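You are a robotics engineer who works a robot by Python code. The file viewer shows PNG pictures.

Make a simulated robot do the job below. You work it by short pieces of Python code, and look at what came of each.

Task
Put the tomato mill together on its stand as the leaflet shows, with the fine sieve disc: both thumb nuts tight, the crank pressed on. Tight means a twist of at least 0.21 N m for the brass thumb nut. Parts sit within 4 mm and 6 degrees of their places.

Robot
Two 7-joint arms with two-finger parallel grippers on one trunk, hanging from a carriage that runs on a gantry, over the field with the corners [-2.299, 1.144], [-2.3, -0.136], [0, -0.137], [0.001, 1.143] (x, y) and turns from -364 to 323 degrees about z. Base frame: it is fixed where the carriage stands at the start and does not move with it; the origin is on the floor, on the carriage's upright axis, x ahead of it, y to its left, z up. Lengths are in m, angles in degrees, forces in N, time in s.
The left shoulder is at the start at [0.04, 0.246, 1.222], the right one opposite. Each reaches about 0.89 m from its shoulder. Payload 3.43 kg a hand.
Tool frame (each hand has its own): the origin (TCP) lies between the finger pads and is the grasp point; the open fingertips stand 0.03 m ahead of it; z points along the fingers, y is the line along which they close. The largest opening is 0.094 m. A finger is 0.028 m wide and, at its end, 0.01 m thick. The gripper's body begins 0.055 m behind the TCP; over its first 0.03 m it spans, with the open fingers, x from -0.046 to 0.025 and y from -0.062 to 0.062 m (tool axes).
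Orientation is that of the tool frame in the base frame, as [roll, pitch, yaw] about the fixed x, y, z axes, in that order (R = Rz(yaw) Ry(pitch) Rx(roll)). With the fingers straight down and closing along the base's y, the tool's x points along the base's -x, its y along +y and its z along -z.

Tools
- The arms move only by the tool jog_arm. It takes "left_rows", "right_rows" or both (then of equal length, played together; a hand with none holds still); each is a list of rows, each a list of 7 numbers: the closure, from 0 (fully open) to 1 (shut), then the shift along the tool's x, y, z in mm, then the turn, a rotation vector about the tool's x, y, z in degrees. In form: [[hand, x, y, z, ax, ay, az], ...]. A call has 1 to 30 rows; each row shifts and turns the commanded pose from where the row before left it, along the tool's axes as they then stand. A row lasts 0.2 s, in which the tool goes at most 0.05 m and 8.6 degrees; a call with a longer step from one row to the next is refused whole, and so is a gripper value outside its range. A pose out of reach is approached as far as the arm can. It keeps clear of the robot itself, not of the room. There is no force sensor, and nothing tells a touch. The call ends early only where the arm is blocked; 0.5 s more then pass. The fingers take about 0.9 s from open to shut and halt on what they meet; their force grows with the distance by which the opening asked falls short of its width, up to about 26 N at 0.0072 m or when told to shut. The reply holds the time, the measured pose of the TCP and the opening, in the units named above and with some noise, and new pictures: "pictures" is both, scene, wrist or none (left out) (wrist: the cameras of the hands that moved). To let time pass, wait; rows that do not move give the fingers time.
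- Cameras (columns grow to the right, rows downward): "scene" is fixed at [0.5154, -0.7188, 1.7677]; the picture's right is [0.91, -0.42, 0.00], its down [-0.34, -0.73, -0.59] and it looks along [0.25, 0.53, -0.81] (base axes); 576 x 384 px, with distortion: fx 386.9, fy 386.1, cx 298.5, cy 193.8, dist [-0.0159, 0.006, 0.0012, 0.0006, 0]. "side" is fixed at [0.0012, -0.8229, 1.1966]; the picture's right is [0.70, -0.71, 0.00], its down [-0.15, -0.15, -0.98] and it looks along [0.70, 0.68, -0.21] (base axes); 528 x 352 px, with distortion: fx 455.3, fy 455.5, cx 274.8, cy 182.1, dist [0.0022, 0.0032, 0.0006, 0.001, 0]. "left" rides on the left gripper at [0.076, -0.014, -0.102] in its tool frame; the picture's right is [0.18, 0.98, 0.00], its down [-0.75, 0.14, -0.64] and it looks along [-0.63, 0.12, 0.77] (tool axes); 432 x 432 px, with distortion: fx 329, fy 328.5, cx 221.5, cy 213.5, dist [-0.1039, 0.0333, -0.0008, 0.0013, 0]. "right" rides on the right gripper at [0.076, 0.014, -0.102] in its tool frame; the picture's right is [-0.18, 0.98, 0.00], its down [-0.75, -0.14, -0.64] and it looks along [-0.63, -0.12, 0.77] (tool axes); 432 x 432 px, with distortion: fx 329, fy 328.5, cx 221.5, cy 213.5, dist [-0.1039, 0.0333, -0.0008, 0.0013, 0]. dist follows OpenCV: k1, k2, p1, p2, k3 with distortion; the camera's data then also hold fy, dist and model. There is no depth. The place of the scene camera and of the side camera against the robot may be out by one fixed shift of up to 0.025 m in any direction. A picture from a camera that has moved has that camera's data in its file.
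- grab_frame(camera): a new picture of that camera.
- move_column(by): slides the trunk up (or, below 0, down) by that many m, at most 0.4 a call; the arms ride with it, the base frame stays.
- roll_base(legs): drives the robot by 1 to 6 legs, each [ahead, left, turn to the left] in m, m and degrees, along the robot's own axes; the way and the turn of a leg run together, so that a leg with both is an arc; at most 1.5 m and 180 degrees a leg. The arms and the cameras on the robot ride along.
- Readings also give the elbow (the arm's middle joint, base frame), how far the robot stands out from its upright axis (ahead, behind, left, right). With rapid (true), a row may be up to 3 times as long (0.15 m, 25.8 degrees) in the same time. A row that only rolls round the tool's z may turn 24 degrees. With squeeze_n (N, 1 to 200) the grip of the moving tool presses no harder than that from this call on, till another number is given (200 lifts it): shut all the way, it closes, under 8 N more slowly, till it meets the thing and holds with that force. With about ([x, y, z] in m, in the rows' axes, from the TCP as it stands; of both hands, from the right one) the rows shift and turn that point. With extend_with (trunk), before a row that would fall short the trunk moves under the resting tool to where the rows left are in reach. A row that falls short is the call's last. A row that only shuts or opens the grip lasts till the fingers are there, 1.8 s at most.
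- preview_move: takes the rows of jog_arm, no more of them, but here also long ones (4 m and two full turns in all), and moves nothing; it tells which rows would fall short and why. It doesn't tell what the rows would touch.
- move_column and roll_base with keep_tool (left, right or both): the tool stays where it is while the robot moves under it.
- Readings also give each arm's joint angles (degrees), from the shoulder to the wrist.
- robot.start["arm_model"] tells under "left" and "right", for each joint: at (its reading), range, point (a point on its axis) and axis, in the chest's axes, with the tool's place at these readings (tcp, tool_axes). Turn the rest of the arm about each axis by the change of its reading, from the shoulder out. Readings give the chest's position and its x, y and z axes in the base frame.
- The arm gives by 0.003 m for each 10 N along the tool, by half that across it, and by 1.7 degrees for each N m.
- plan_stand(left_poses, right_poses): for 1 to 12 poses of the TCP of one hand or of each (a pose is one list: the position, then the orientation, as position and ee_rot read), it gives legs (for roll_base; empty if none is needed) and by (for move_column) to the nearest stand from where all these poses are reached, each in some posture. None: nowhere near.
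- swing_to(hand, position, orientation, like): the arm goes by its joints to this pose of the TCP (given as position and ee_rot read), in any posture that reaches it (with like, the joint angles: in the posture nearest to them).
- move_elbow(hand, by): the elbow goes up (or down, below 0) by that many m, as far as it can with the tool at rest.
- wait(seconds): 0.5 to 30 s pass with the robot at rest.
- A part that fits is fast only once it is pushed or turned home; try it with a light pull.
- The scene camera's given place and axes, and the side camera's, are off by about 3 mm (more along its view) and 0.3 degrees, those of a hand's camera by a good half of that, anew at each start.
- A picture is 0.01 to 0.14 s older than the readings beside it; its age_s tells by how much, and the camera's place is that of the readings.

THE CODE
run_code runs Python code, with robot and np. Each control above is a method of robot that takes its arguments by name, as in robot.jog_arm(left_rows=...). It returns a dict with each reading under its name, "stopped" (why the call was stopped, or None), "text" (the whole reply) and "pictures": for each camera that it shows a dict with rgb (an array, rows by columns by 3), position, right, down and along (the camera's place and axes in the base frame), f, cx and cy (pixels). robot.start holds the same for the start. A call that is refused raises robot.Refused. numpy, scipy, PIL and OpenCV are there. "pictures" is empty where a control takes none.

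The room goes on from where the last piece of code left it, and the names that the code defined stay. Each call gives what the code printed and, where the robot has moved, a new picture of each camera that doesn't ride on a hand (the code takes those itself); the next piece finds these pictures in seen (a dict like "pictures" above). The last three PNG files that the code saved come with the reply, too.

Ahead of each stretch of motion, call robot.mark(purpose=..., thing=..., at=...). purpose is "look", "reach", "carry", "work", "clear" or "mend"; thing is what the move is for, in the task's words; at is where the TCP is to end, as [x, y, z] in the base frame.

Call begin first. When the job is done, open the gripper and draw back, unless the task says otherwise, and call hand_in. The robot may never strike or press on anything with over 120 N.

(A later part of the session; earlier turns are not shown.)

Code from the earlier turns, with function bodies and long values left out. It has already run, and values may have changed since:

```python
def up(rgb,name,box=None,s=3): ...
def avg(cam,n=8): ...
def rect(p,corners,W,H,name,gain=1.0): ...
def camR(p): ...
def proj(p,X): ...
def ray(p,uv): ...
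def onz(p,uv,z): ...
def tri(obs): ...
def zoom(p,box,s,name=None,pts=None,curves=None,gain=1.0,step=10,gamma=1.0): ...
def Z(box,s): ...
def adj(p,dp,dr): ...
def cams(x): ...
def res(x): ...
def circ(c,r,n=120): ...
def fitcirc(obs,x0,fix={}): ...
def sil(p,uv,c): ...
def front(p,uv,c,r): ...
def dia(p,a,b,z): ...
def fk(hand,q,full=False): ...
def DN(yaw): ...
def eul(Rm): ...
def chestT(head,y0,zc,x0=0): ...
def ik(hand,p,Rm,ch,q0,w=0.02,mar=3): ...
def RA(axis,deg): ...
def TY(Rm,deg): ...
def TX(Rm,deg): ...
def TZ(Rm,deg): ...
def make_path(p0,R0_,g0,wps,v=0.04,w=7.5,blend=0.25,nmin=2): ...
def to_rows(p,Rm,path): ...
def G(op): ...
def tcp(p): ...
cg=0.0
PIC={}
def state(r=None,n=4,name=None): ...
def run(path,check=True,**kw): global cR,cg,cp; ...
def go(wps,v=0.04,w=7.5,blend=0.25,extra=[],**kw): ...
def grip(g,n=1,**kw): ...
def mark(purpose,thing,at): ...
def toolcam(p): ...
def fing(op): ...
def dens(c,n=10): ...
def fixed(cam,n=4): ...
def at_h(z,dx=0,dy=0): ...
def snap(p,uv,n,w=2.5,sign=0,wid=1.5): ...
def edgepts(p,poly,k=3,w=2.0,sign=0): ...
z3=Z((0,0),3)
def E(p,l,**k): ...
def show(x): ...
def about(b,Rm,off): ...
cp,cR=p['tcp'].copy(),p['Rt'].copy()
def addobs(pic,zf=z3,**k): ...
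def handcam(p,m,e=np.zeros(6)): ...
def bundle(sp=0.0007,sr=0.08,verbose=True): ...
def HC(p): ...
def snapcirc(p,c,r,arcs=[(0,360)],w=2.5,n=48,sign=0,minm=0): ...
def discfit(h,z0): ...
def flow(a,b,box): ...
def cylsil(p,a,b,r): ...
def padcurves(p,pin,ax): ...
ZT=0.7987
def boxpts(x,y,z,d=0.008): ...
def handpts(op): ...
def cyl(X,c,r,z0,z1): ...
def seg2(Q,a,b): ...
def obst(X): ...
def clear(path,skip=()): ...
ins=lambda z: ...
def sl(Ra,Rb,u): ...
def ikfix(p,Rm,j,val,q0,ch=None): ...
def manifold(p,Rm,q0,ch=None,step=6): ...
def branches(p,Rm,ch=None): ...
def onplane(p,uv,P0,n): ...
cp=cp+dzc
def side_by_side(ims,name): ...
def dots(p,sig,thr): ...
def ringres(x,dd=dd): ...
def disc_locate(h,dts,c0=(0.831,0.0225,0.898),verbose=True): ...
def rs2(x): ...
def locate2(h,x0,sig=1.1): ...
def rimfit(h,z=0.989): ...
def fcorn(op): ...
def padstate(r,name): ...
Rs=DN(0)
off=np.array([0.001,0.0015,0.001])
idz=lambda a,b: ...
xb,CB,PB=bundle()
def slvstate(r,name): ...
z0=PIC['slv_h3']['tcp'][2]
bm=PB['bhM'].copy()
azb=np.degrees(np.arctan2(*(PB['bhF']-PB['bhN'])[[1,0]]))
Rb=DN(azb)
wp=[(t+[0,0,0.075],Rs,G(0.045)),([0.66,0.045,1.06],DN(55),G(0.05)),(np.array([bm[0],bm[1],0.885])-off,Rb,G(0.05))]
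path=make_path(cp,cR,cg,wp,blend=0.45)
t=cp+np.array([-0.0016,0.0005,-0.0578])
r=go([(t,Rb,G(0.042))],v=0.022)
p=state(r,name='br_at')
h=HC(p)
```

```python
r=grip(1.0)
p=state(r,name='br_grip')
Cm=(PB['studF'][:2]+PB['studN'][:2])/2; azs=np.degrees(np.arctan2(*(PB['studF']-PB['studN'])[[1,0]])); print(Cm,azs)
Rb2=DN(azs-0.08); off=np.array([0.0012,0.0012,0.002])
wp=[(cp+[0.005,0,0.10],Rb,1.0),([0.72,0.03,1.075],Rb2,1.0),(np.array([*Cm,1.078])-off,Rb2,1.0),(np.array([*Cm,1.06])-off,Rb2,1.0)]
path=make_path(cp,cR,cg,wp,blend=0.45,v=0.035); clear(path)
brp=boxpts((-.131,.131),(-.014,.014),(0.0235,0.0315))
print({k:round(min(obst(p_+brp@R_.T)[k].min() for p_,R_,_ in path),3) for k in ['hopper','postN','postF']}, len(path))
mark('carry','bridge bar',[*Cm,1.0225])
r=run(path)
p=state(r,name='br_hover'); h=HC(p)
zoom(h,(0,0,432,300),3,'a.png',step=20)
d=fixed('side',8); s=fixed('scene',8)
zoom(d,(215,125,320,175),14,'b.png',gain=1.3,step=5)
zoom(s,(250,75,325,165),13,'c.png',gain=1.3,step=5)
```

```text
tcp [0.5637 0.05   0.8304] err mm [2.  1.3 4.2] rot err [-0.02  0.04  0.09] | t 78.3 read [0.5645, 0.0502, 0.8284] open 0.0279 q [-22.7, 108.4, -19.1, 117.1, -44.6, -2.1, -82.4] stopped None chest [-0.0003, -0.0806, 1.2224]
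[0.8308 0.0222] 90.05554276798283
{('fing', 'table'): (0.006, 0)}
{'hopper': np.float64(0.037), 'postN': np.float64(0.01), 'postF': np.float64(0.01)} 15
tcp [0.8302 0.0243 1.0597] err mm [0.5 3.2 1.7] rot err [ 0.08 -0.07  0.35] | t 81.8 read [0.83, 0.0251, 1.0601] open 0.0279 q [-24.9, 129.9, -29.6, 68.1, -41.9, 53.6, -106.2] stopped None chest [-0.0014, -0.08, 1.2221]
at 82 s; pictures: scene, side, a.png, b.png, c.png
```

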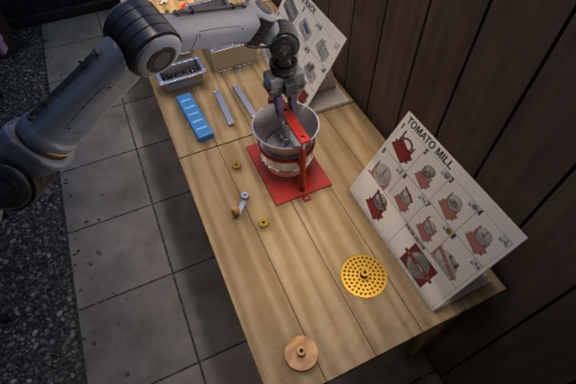

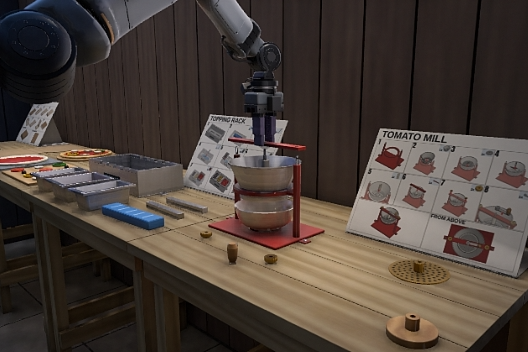

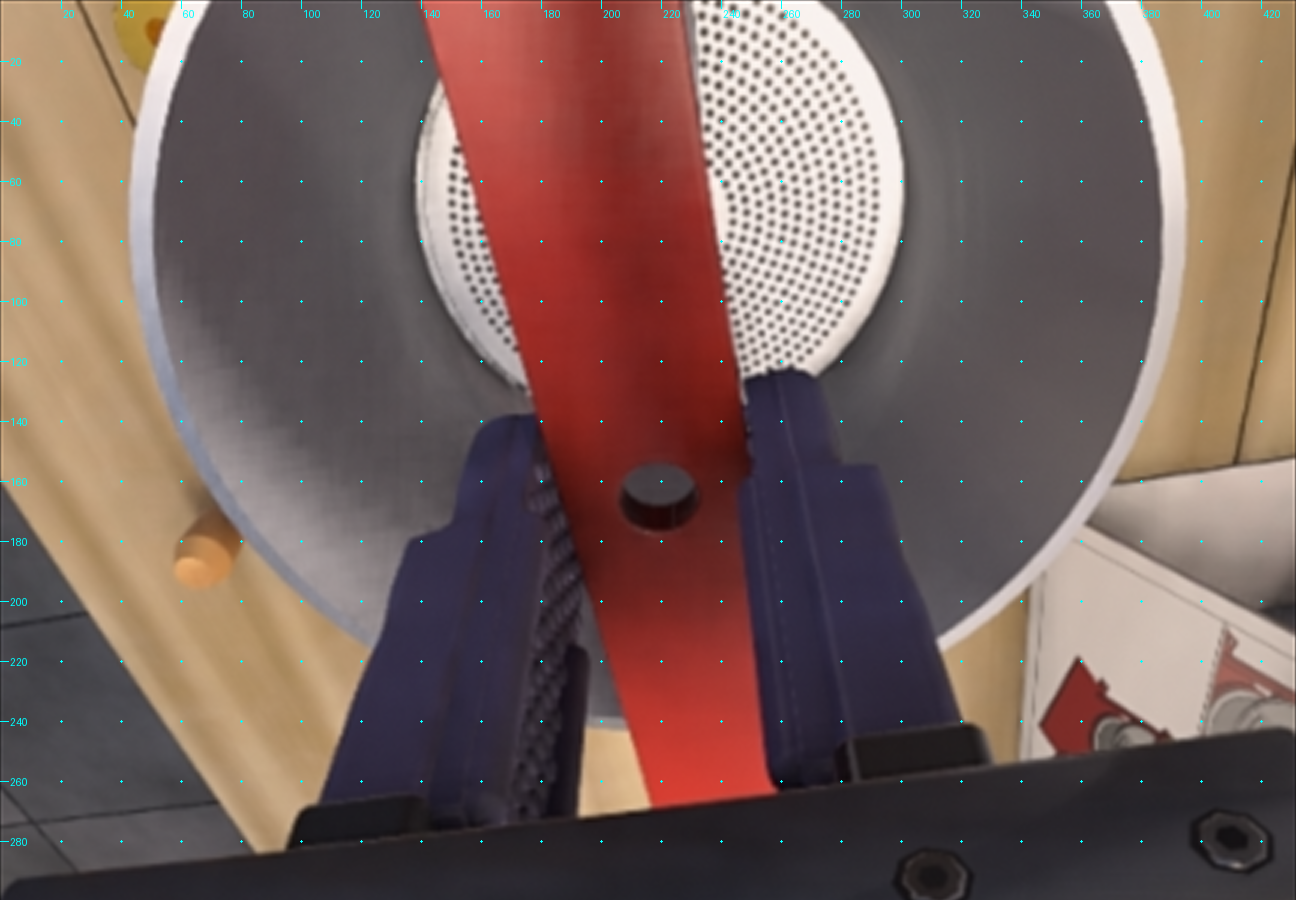

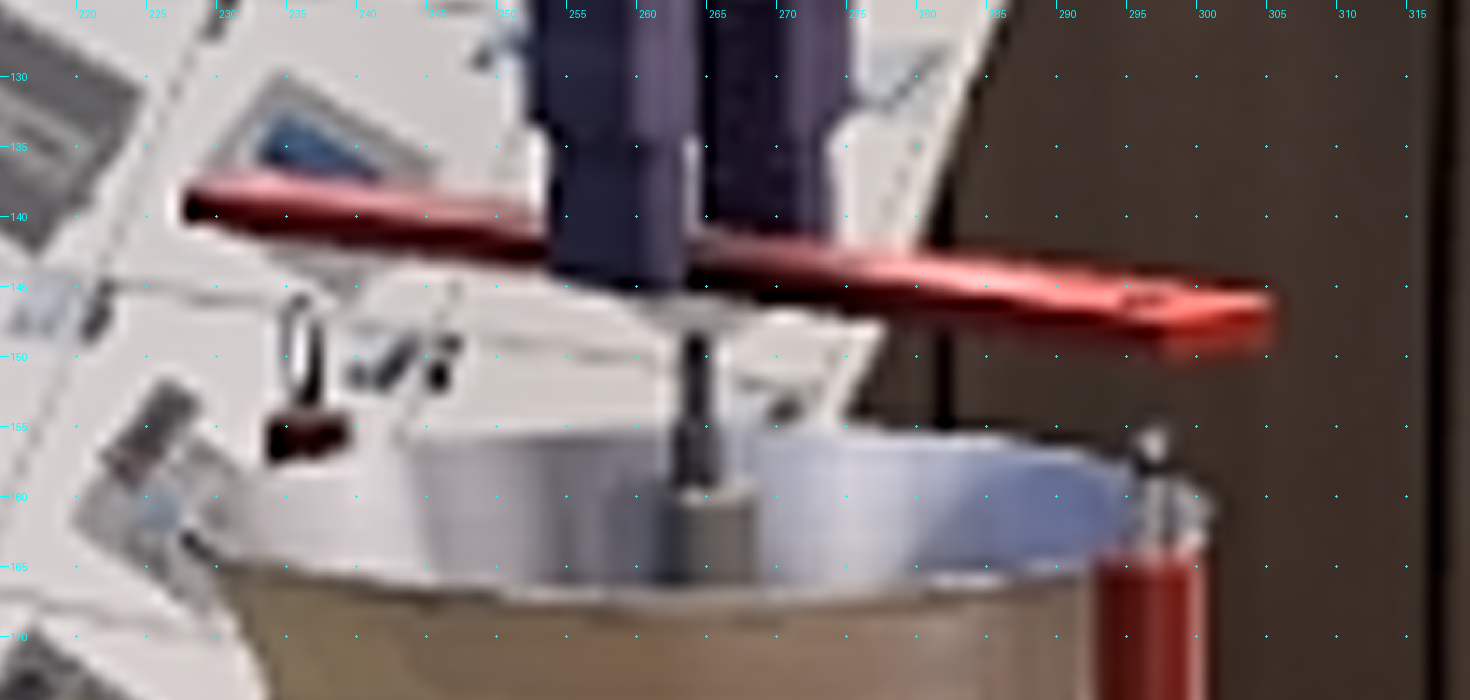

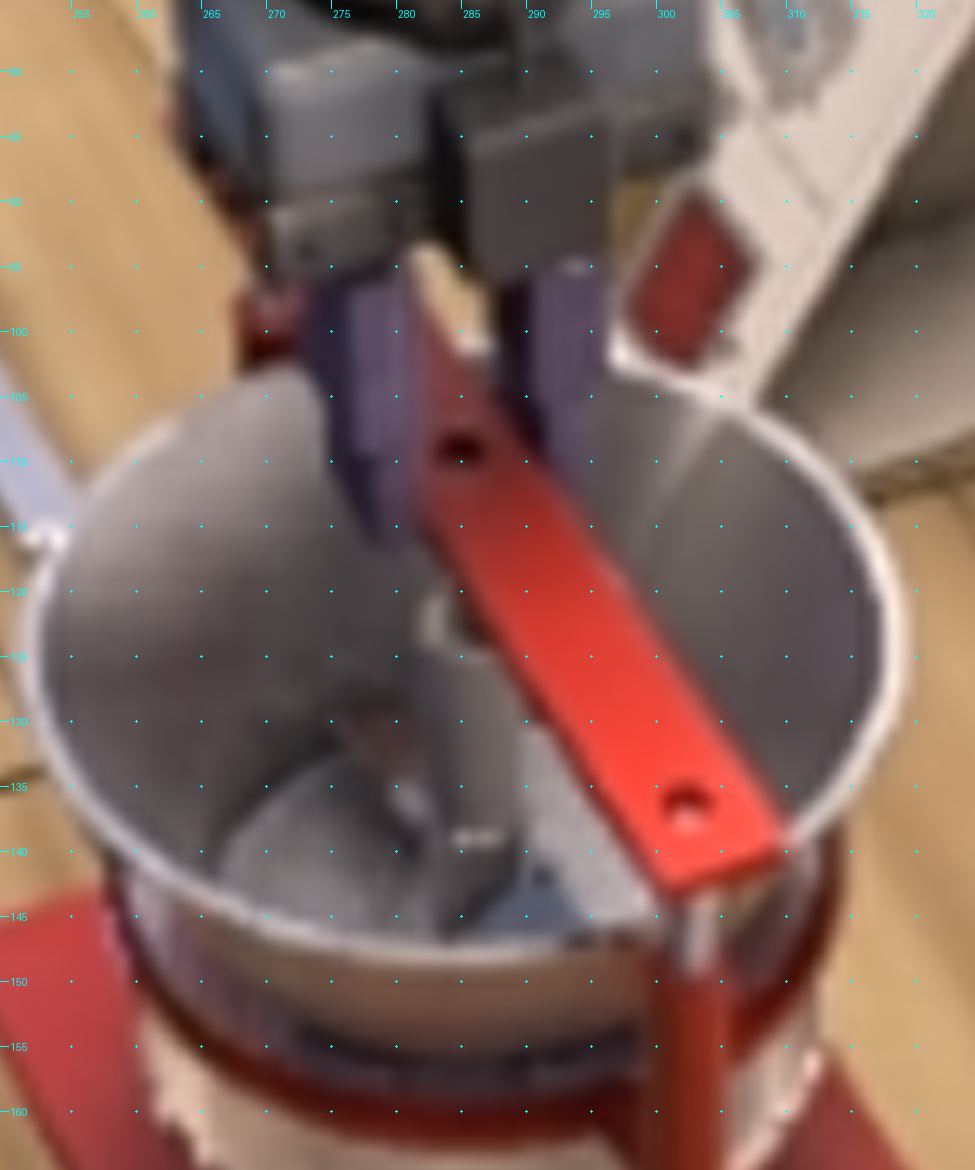

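```python
def linefit(X):
    c=X.mean(0); d=np.linalg.svd((X-c)[:,:2])[2][0]; d=d*np.sign(d[1]); return c,np.degrees(np.arctan2(d[1],d[0]))
def bridge_meas(h,hole=(659,497)):
    zt=(h['tcp']+h['Rt']@[0,0,0.0233])
    eL=edgepts(h,[z3(424,15),z3(480,215),z3(530,385)],k=6,w=2.5); eL2=edgepts(h,[z3(602,625),z3(625,710),z3(647,790)],k=3,w=2.5); eR=edgepts(h,[z3(692,15),z3(716,200),z3(740,360)],k=6,w=2.5)
    n=h['Rt'][:,2]
    XL=np.array([onplane(h,q,zt,n) for q in np.vstack([eL,eL2])]); XR=np.array([onplane(h,q,zt,n) for q in eR])
    hc_=onplane(h,z3(*hole),zt,n)
    return linefit(XL),linefit(XR),hc_,np.vstack([eL,eL2,eR])
for n in ['br_grip','br_hover']:
    h=HC(PIC[n]); a,b,hc_,pts=bridge_meas(h); print(n,a,b,hc_,'tool yaw',np.degrees(np.arctan2(h['Rt'][1,0],h['Rt'][0,0])),h['Rt'].T@(hc_-h['tcp']))
h=HC(PIC['br_hover'])
seam=edgepts(h,[z3(8,500),z3(130,675),z3(250,840)],k=5,w=3); print('table edge',linefit(np.array([onz(h,q,ZT) for q in seam])))
h2=HC(PIC['br_pre']); seam2=edgepts(h2,[z3(342,10),z3(400,215),z3(455,395)],k=5,w=3); print('table edge (pre)',linefit(np.array([onz(h2,q,ZT) for q in seam2])))
for n in ['slv_hover','slv_h2','slv_h3','slv_h4','slv_set','slv_free','br_hover']:
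    hh=CB[n] if n=='slv_hover' else HC(PIC[n]); x,e,pts_=rimfit(hh); print(n,'rim',x[:3],np.std(e).round(2),len(e))
print('studs mid',Cm)
zz=Z((215,125),14); zs=Z((250,75),13)
holeN=hc_-0.1123*np.array([np.cos(np.radians(a[1])),np.sin(np.radians(a[1])),0]); print(holeN,proj(d,holeN),zz(1146,301),proj(s,[holeN,hc_]),zs(686,804),zs(460,449))
zoom(h,(0,0,432,300),3,'a.png',step=20,pts=np.vstack([pts,seam,pts_]))
zoom(HC(PIC['slv_free']),(0,0,432,300),3,'b.png',step=20)
```

```text
br_grip (array([0.5492, 0.0659, 0.8071]), np.float64(91.46365529839588)) (array([0.5765, 0.09  , 0.8071]), np.float64(91.25980569176238)) [0.5637 0.0505 0.8071] tool yaw 91.82413011209634 [0.0004 0.     0.0233]
br_hover (array([0.816 , 0.0381, 1.0364]), np.float64(90.17627878853044)) (array([0.8441, 0.0655, 1.0365]), np.float64(89.0447119462975)) [0.8302 0.0247 1.0364] tool yaw 90.32292097858115 [0.0004 0.     0.0233]
table edge (array([ 0.5198, -0.1778,  0.7987]), np.float64(89.75894226870028))
table edge (pre) (array([0.521 , 0.079 , 0.7987]), np.float64(89.80923888699118))
slv_hover rim [0.8292 0.0225 0.9861] 0.2 43
slv_h2 rim [0.8286 0.022  0.9869] 0.11 44
slv_h3 rim [0.8279 0.0228 0.9869] 0.13 41
slv_h4 rim [0.8284 0.0227 0.988 ] 0.09 42
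slv_set rim [0.8273 0.0221 0.9878] 0.08 15
slv_free rim [0.8294 0.0222 0.9881] 0.07 10
br_hover rim [0.829  0.0222 0.9861] 0.1 29
studs mid [0.8308 0.0222]
[ 0.8305 -0.0876  1.0364] [[295.9343 145.9534]] [296.3929 146.0357] [[302.1715 136.386 ]
 [284.5277 109.4675]] [302.3077 136.3846] [284.9231 109.0769]
at 82 s; pictures: a.png, b.png
```

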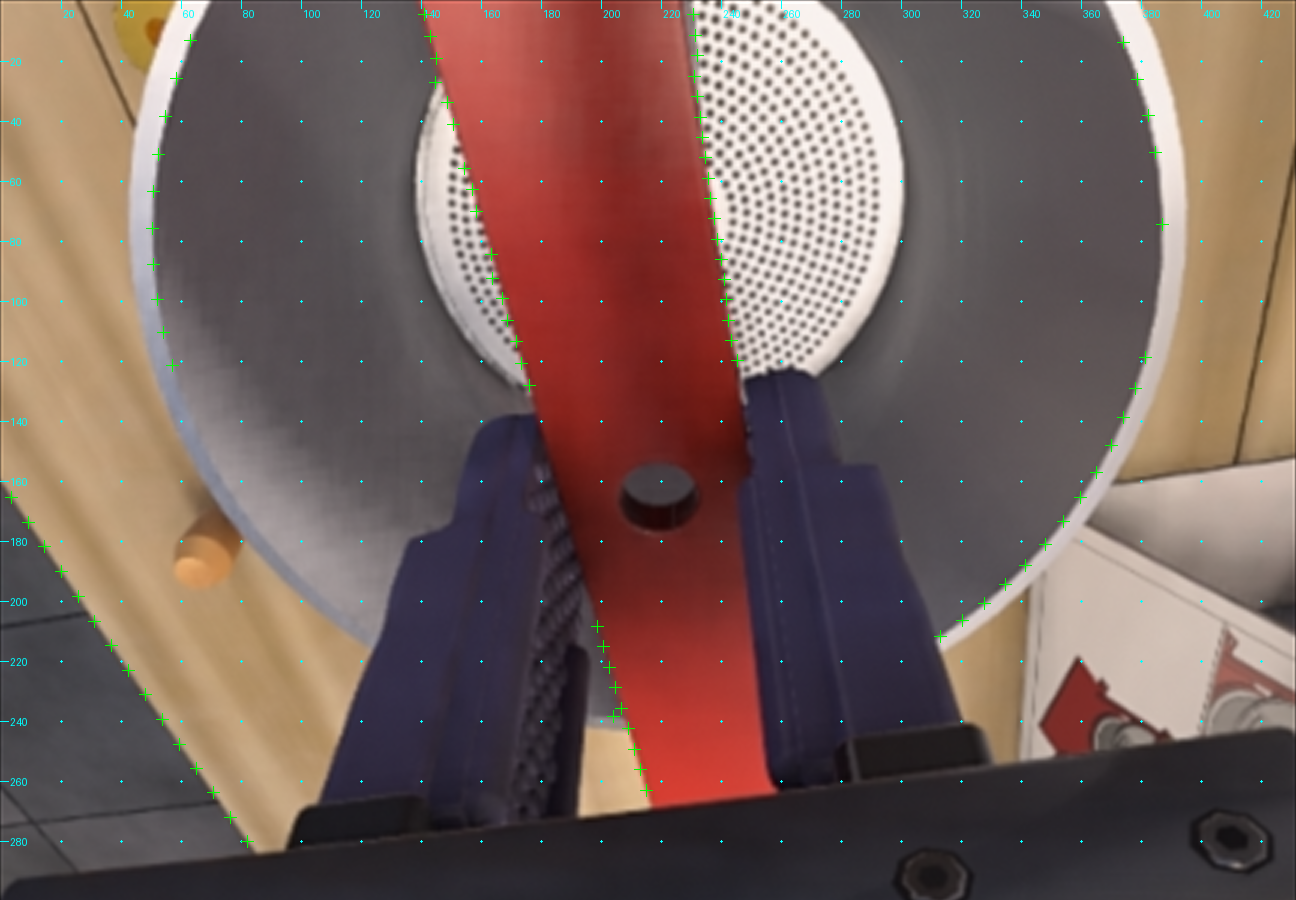

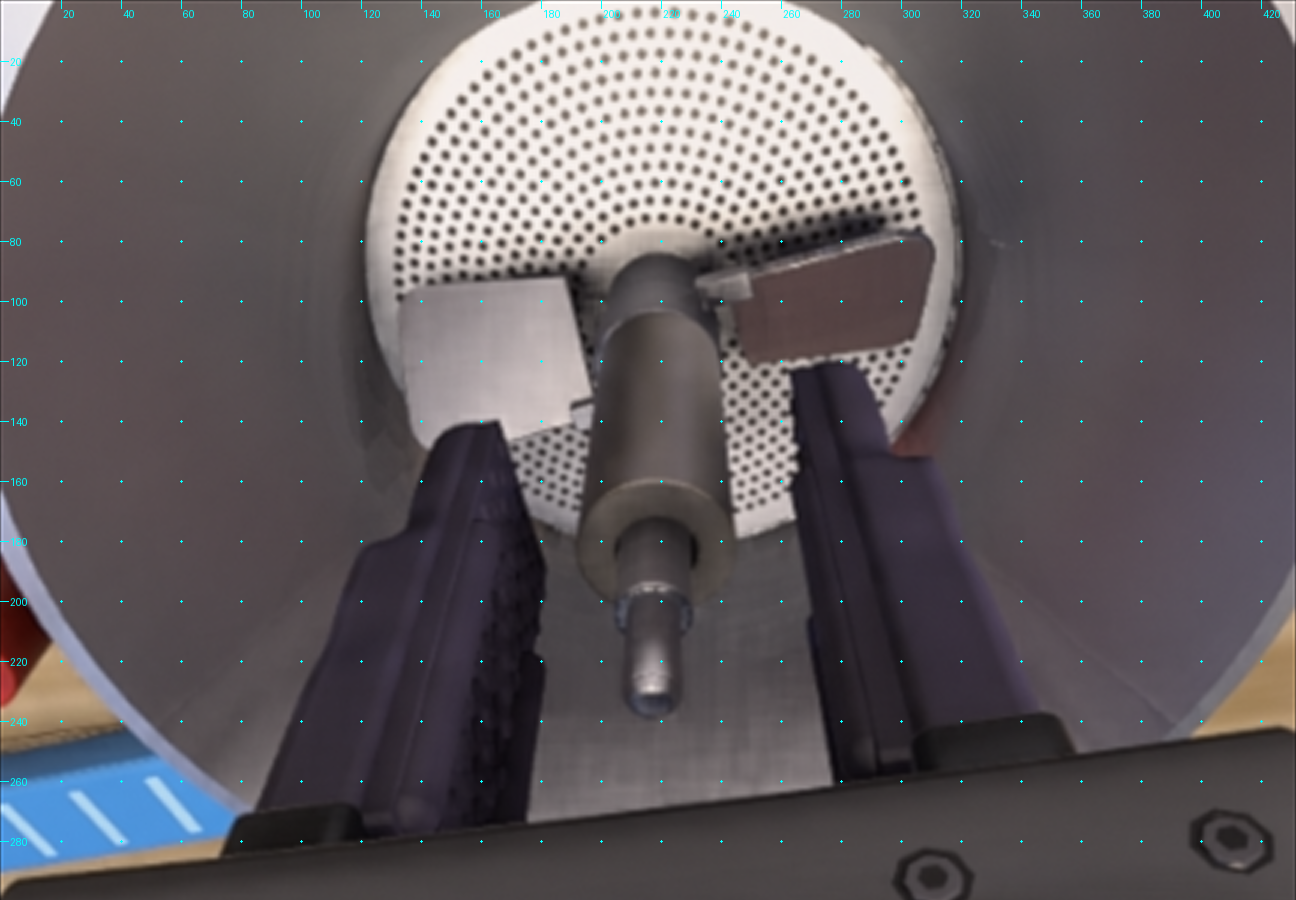

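```python
def rob_line(X):
    k=np.ones(len(X),bool)
    for i in range(4):
        c,a=linefit(X[k]); n=np.array([np.sin(np.radians(a)),-np.cos(np.radians(a))]); e=(X-c)[:,:2]@n; k=np.abs(e)<max(0.00012,2*np.median(np.abs(e)))
    return c,a
def bstate(r,name):
    p=state(r,name=name) if r is not None else PIC[name]; h=HC(p)
    x,e,pts_=rimfit(h); a,b,hc_,pts=bridge_meas(h)
    zt=(h['tcp']+h['Rt']@[0,0,0.0233]); X=np.array([onplane(h,q,zt,h['Rt'][:,2]) for q in pts]); L_=X[(X-hc_)[:,0]<0]; R_=X[(X-hc_)[:,0]>0]
    off_=hc_-x[:3]+np.array([0.8292,0.0225,0.9865])-[*Cm,0.991+0.008]
    print('bar centre - seat mm',off_*1000,'edges',rob_line(L_)[1].round(2),rob_line(R_)[1].round(2),'rim n',len(e))
    return h,off_
h,o=bstate(None,'br_hover')
for n in ['br_grip']:
    h=HC(PIC[n]); a,b,hc_,pts=bridge_meas(h); X=np.array([onz(h,q,0.8071) for q in pts]); print(rob_line(X[(X-hc_)[:,0]<0])[1],rob_line(X[(X-hc_)[:,0]>0])[1])
Rb3=RA([0,0,1],-0.2)@cR
t=cp+np.array([0.0003,-0.0022,-0.0105])
mark('carry','bridge bar',[*Cm,1.0225])
r=run([(cp+[0.0003,-0.002,-0.003],Rb3,1.0),(t,Rb3,1.0)])
h,o=bstate(r,'br_h2')
d=fixed('side',8); s=fixed('scene',8)
zoom(d,(215,125,320,175),14,'b.png',gain=1.3,step=5)
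zoom(h,(150,110,290,220),8,'a.png')
```

```text
bar centre - seat mm [-0.4768  2.7387 37.7741] edges 90.14 89.68 rim n 29
91.45851553798727 91.27613224517225
tcp [0.8308 0.0223 1.0491] err mm [0.9 3.5 1.6] rot err [ 0.22 -0.02 -0.01] | t 82.6 read [0.8296, 0.021, 1.0498] open 0.0279 q [-25.1, 128.8, -29.5, 68.3, -41.6, 52.5, -105.7] stopped None chest [-0.0015, -0.08, 1.2221]
bar centre - seat mm [ 0.0817 -0.6584 26.8145] edges 89.61 88.93 rim n 14
at 83 s; pictures: scene, side, b.png, a.png
```

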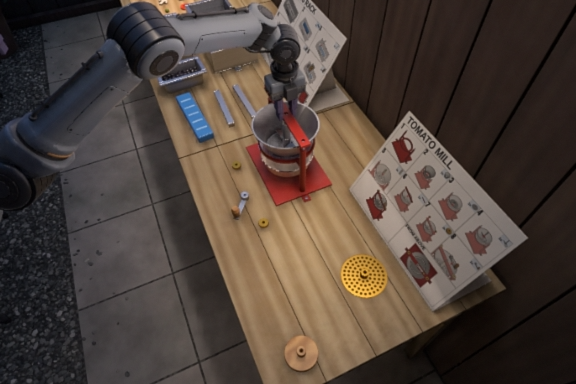

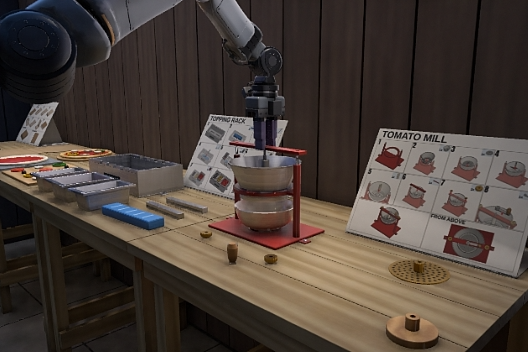

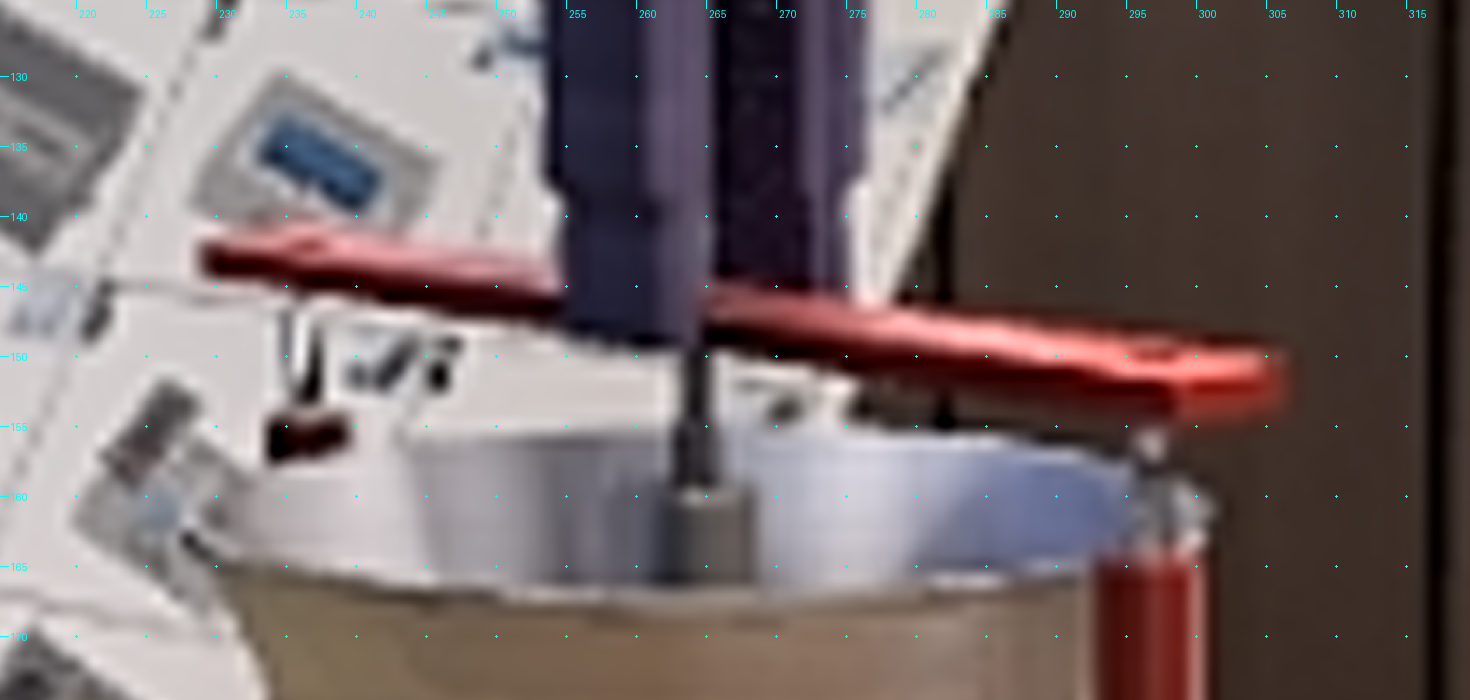

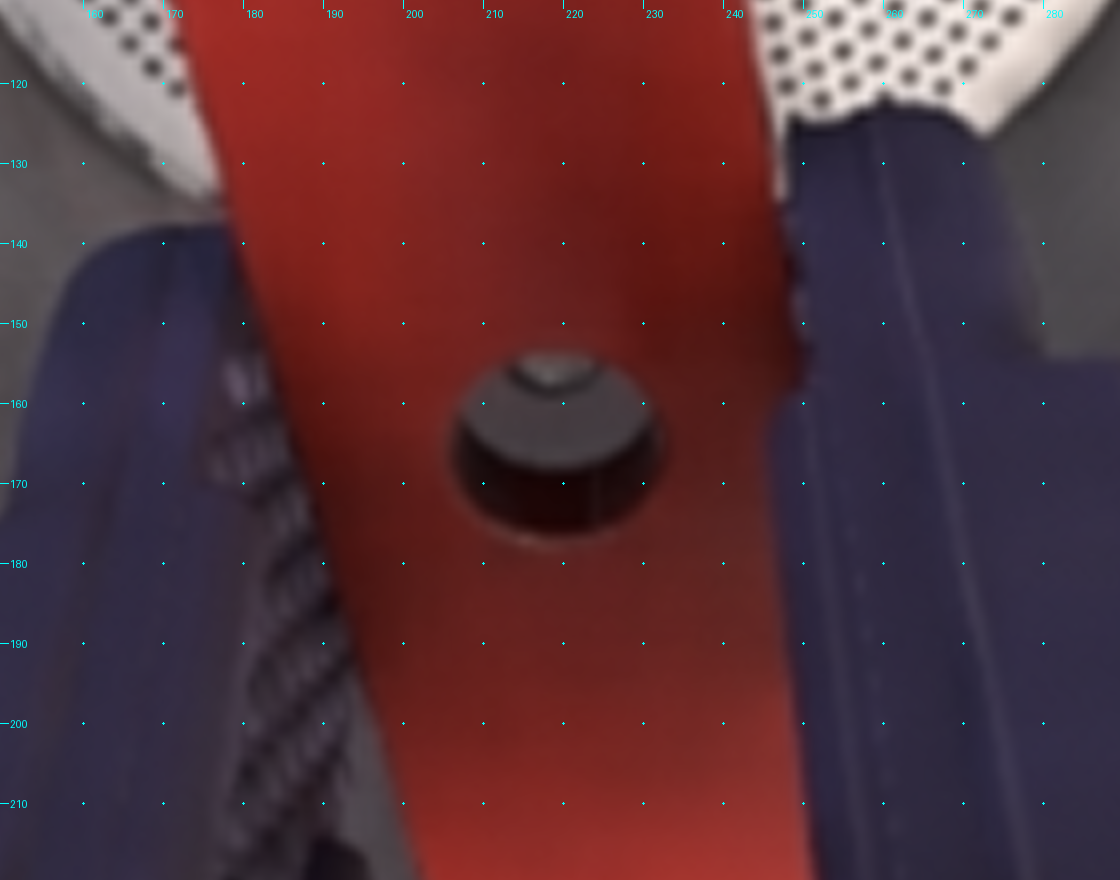

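```python
Rb4=RA([0,0,1],0.2)@cR
t=cp+np.array([-0.0004,0.0007,-0.008])
r=run([(cp+[-0.0004,0.0007,-0.0015],Rb4,1.0),(cp+[-0.0004,0.0007,-0.005],Rb4,1.0),(t,Rb4,1.0)])
h,o=bstate(r,'br_h3')
d=fixed('side',8); s=fixed('scene',8)
zoom(d,(215,125,320,175),14,'b.png',gain=1.3,step=5)
side_by_side([zoom(h,(170,120,270,210),8),zoom(s,(275,100,320,160),12,gain=1.3,step=5)],'a.png')
```

```text
tcp [0.8307 0.0216 1.0419] err mm [1.2 2.1 2.4] rot err [ 0.09 -0.02 -0.13] | t 83.7 read [0.831, 0.0233, 1.0393] open 0.0279 q [-25.7, 128.2, -29.0, 68.5, -41.1, 51.5, -105.3] stopped None chest [-0.0014, -0.0801, 1.2221]
bar centre - seat mm [-0.0846  0.1453 18.2547] edges 89.64 88.88 rim n 33
at 84 s; pictures: scene, side, b.png, a.png
```

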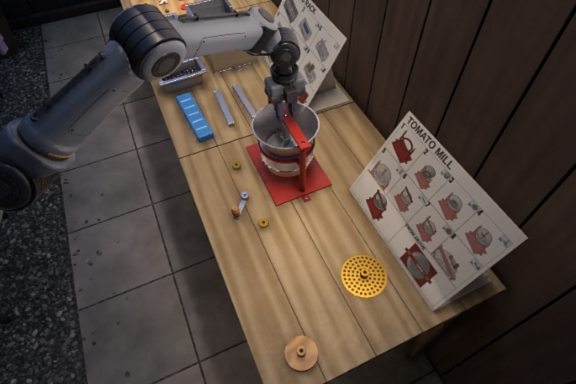

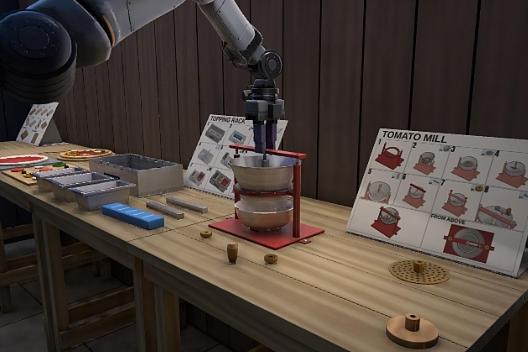

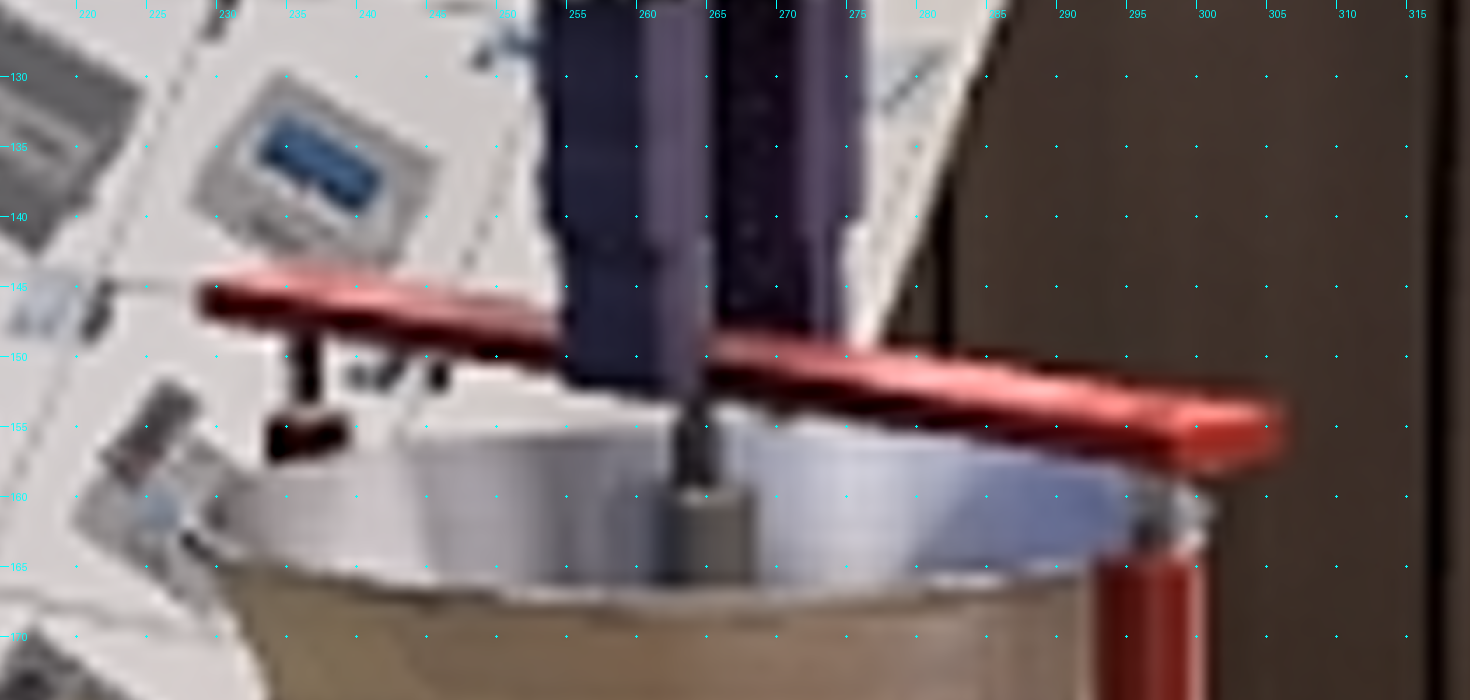

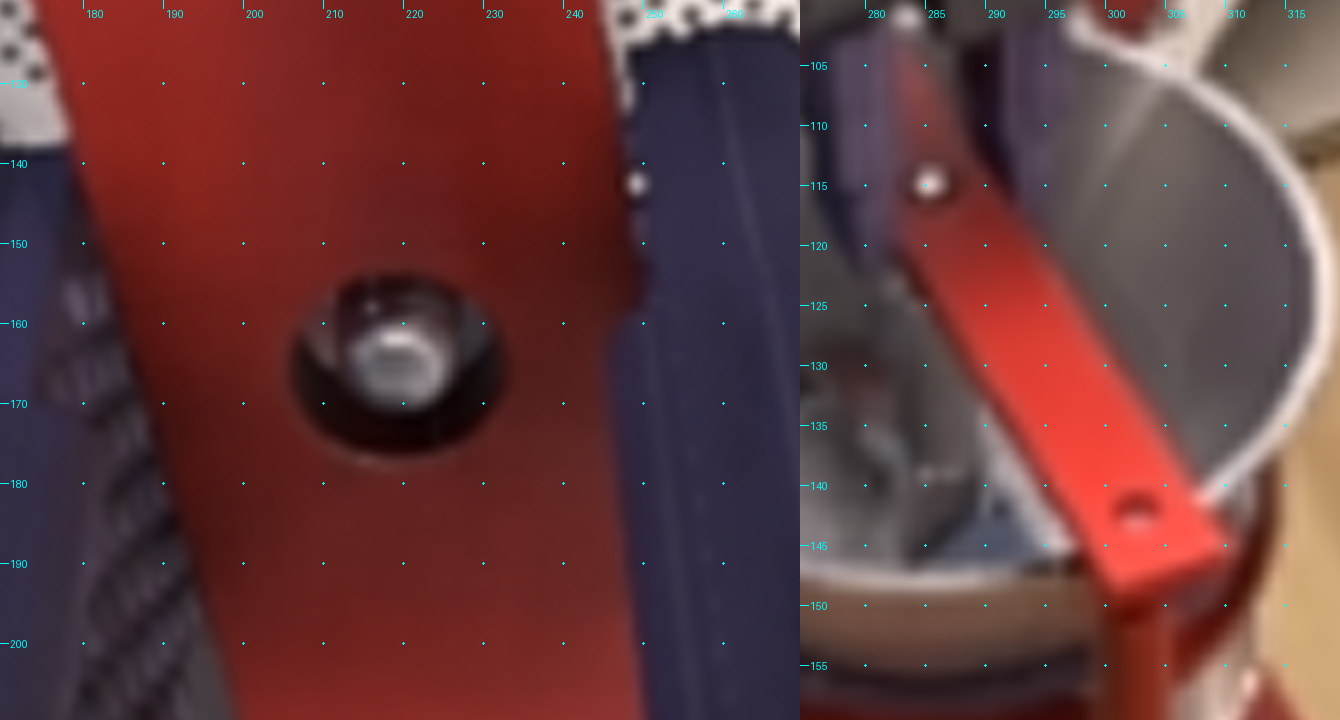

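```python
t=cp+np.array([0,0,-0.0192])
mark('carry','bridge bar',t)
r=go([(t,cR,1.0)],v=0.007)
h,o=bstate(r,'br_set')
d=fixed('side',8); s=fixed('scene',8)
zoom(d,(215,125,320,175),14,'b.png',gain=1.3,step=5)
side_by_side([zoom(h,(170,130,270,230),7),zoom(s,(275,100,320,160),12,gain=1.3,step=5)],'a.png')
```

```text
tcp [0.8298 0.0219 1.0227] err mm [0.2 2.4 2.4] rot err [ 0.08  0.04 -0.24] | t 84.8 read [0.8307, 0.0214, 1.0216] open 0.0279 q [-27.0, 126.7, -28.2, 68.7, -40.1, 49.8, -104.7] stopped None chest [-0.0013, -0.0799, 1.2221]
bar centre - seat mm [-1.7645 -1.0133 -3.2589] edges 89.57 88.37 rim n 5
at 85 s; pictures: scene, side, b.png, a.png
```

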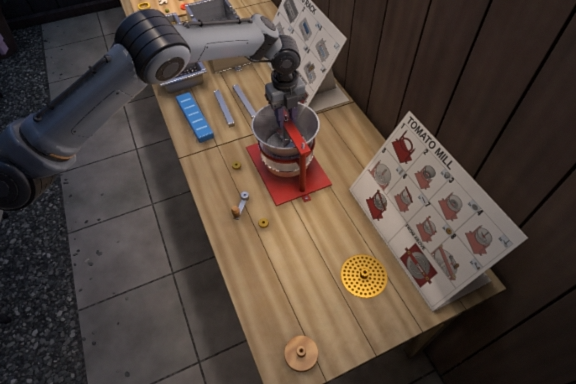

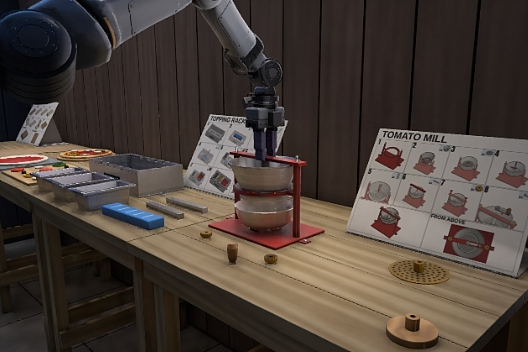

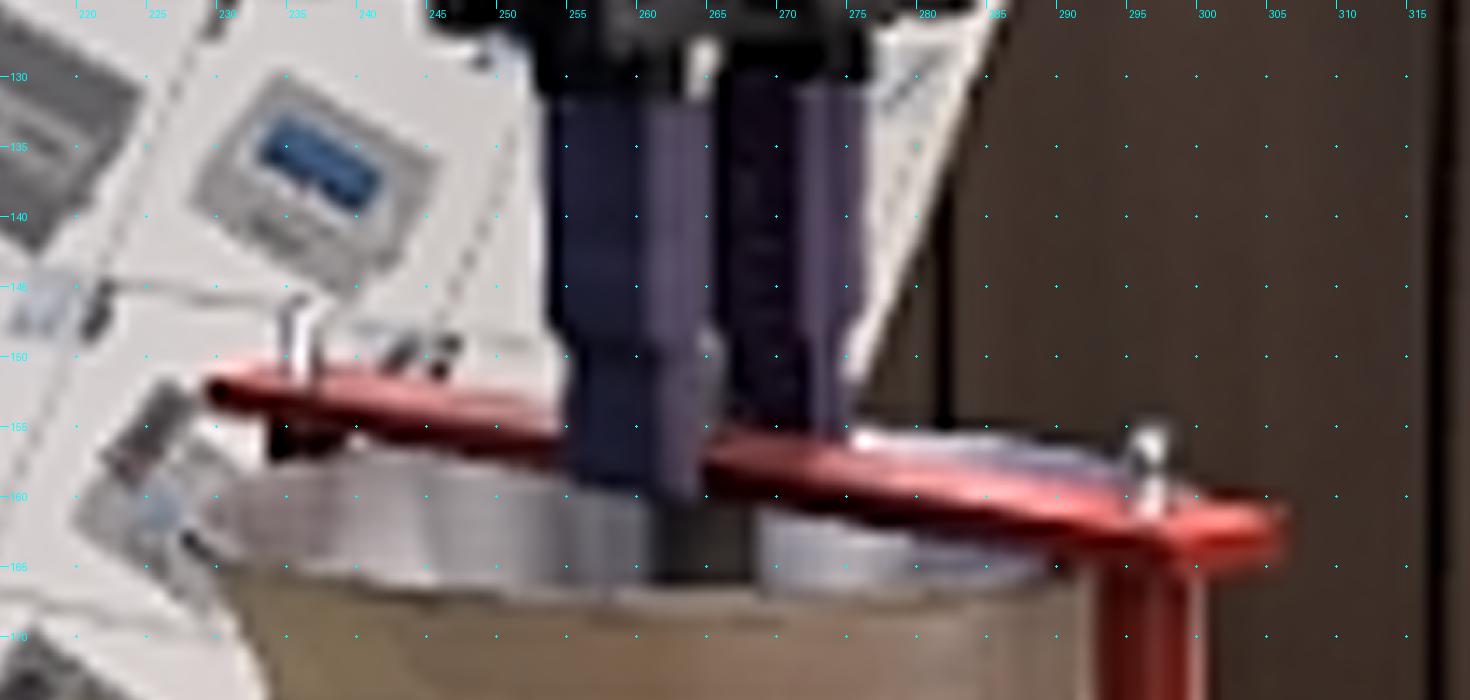

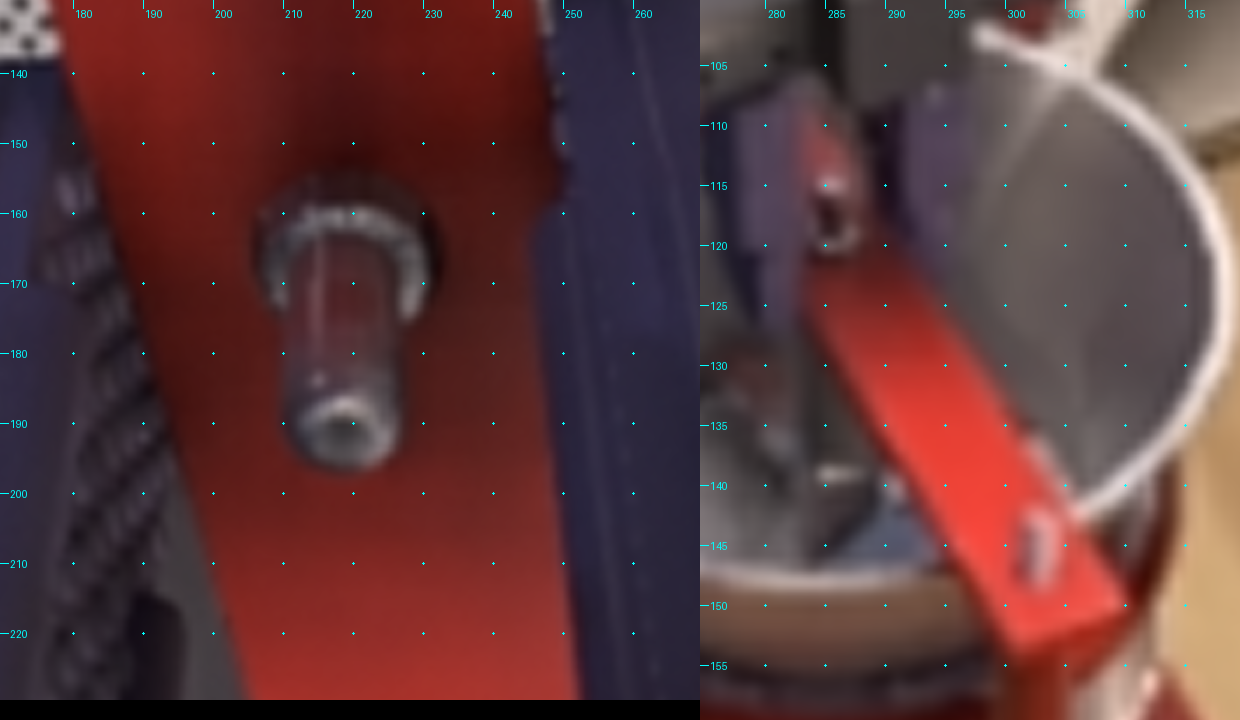

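```python
mark('clear','bridge bar',cp+[0,0,0.05])
r=grip(G(0.048))
p=state(r,name='br_free'); print(flow(PIC['br_set'],p,(204,150,234,200)))
nA=PB['nutA'].copy(); Rn=DN(135); off=np.array([0.0012,0.0015,0.0025])
wp=[(cp+[0,0,0.055],cR,G(0.05)),([0.69,0.08,1.05],DN(120),G(0.052)),(np.array([nA[0],nA[1],0.88])-off,Rn,G(0.052))]
path=make_path(cp,cR,cg,wp,blend=0.4); clear(path); print(len(path), np.array([x[0] for x in path[:6]]))
mark('reach','thumb nut',[nA[0],nA[1],0.832])
r=run(path)
p=state(r,name='nA_pre'); h=HC(p); print(r['text'].split('\n')[11])
zoom(h,(130,50,310,200),7,'a.png',step=10,pts=proj(h,[nA]))
d=fixed('side',8); zoom(d,(215,125,320,175),12,'b.png',gain=1.3,step=5)
```

```text
tcp [0.8314 0.0204 1.021 ] err mm [1.9 0.9 0.7] rot err [ 0.1  -0.02 -0.12] | t 85.6 read [0.831, 0.0193, 1.0204] open 0.0480 q [-27.1, 126.6, -28.2, 68.7, -40.0, 49.8, -104.7] stopped None chest [-0.0013, -0.08, 1.222]
[-0.315   0.6032]
{('fing', 'hopper'): (0.0263, 6), ('body', 'hopper'): (0.003, 9), ('wrist', 'hopper'): (0.0191, 11)}
12 [[0.8294 0.0196 1.0298]
 [0.827  0.0207 1.0557]
 [0.8083 0.0287 1.0697]
 [0.776  0.0427 1.0656]
 [0.7422 0.0574 1.0595]
 [0.71   0.0713 1.0517]]
tcp [0.6827 0.0872 0.8783] err mm [2.3 1.9 0.8] rot err [0.2  0.11 0.28] | t 88.5 read [0.6812, 0.0858, 0.8767] open 0.0519 q [-34.2, 124.1, -17.9, 97.4, -30.7, 21.4, -127.5] stopped None chest [-0.0013, -0.08, 1.2224]
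right joints allow a turn about the tool's z of: [320.0, -60.0]
at 88 s; pictures: scene, side, a.png, b.png
```

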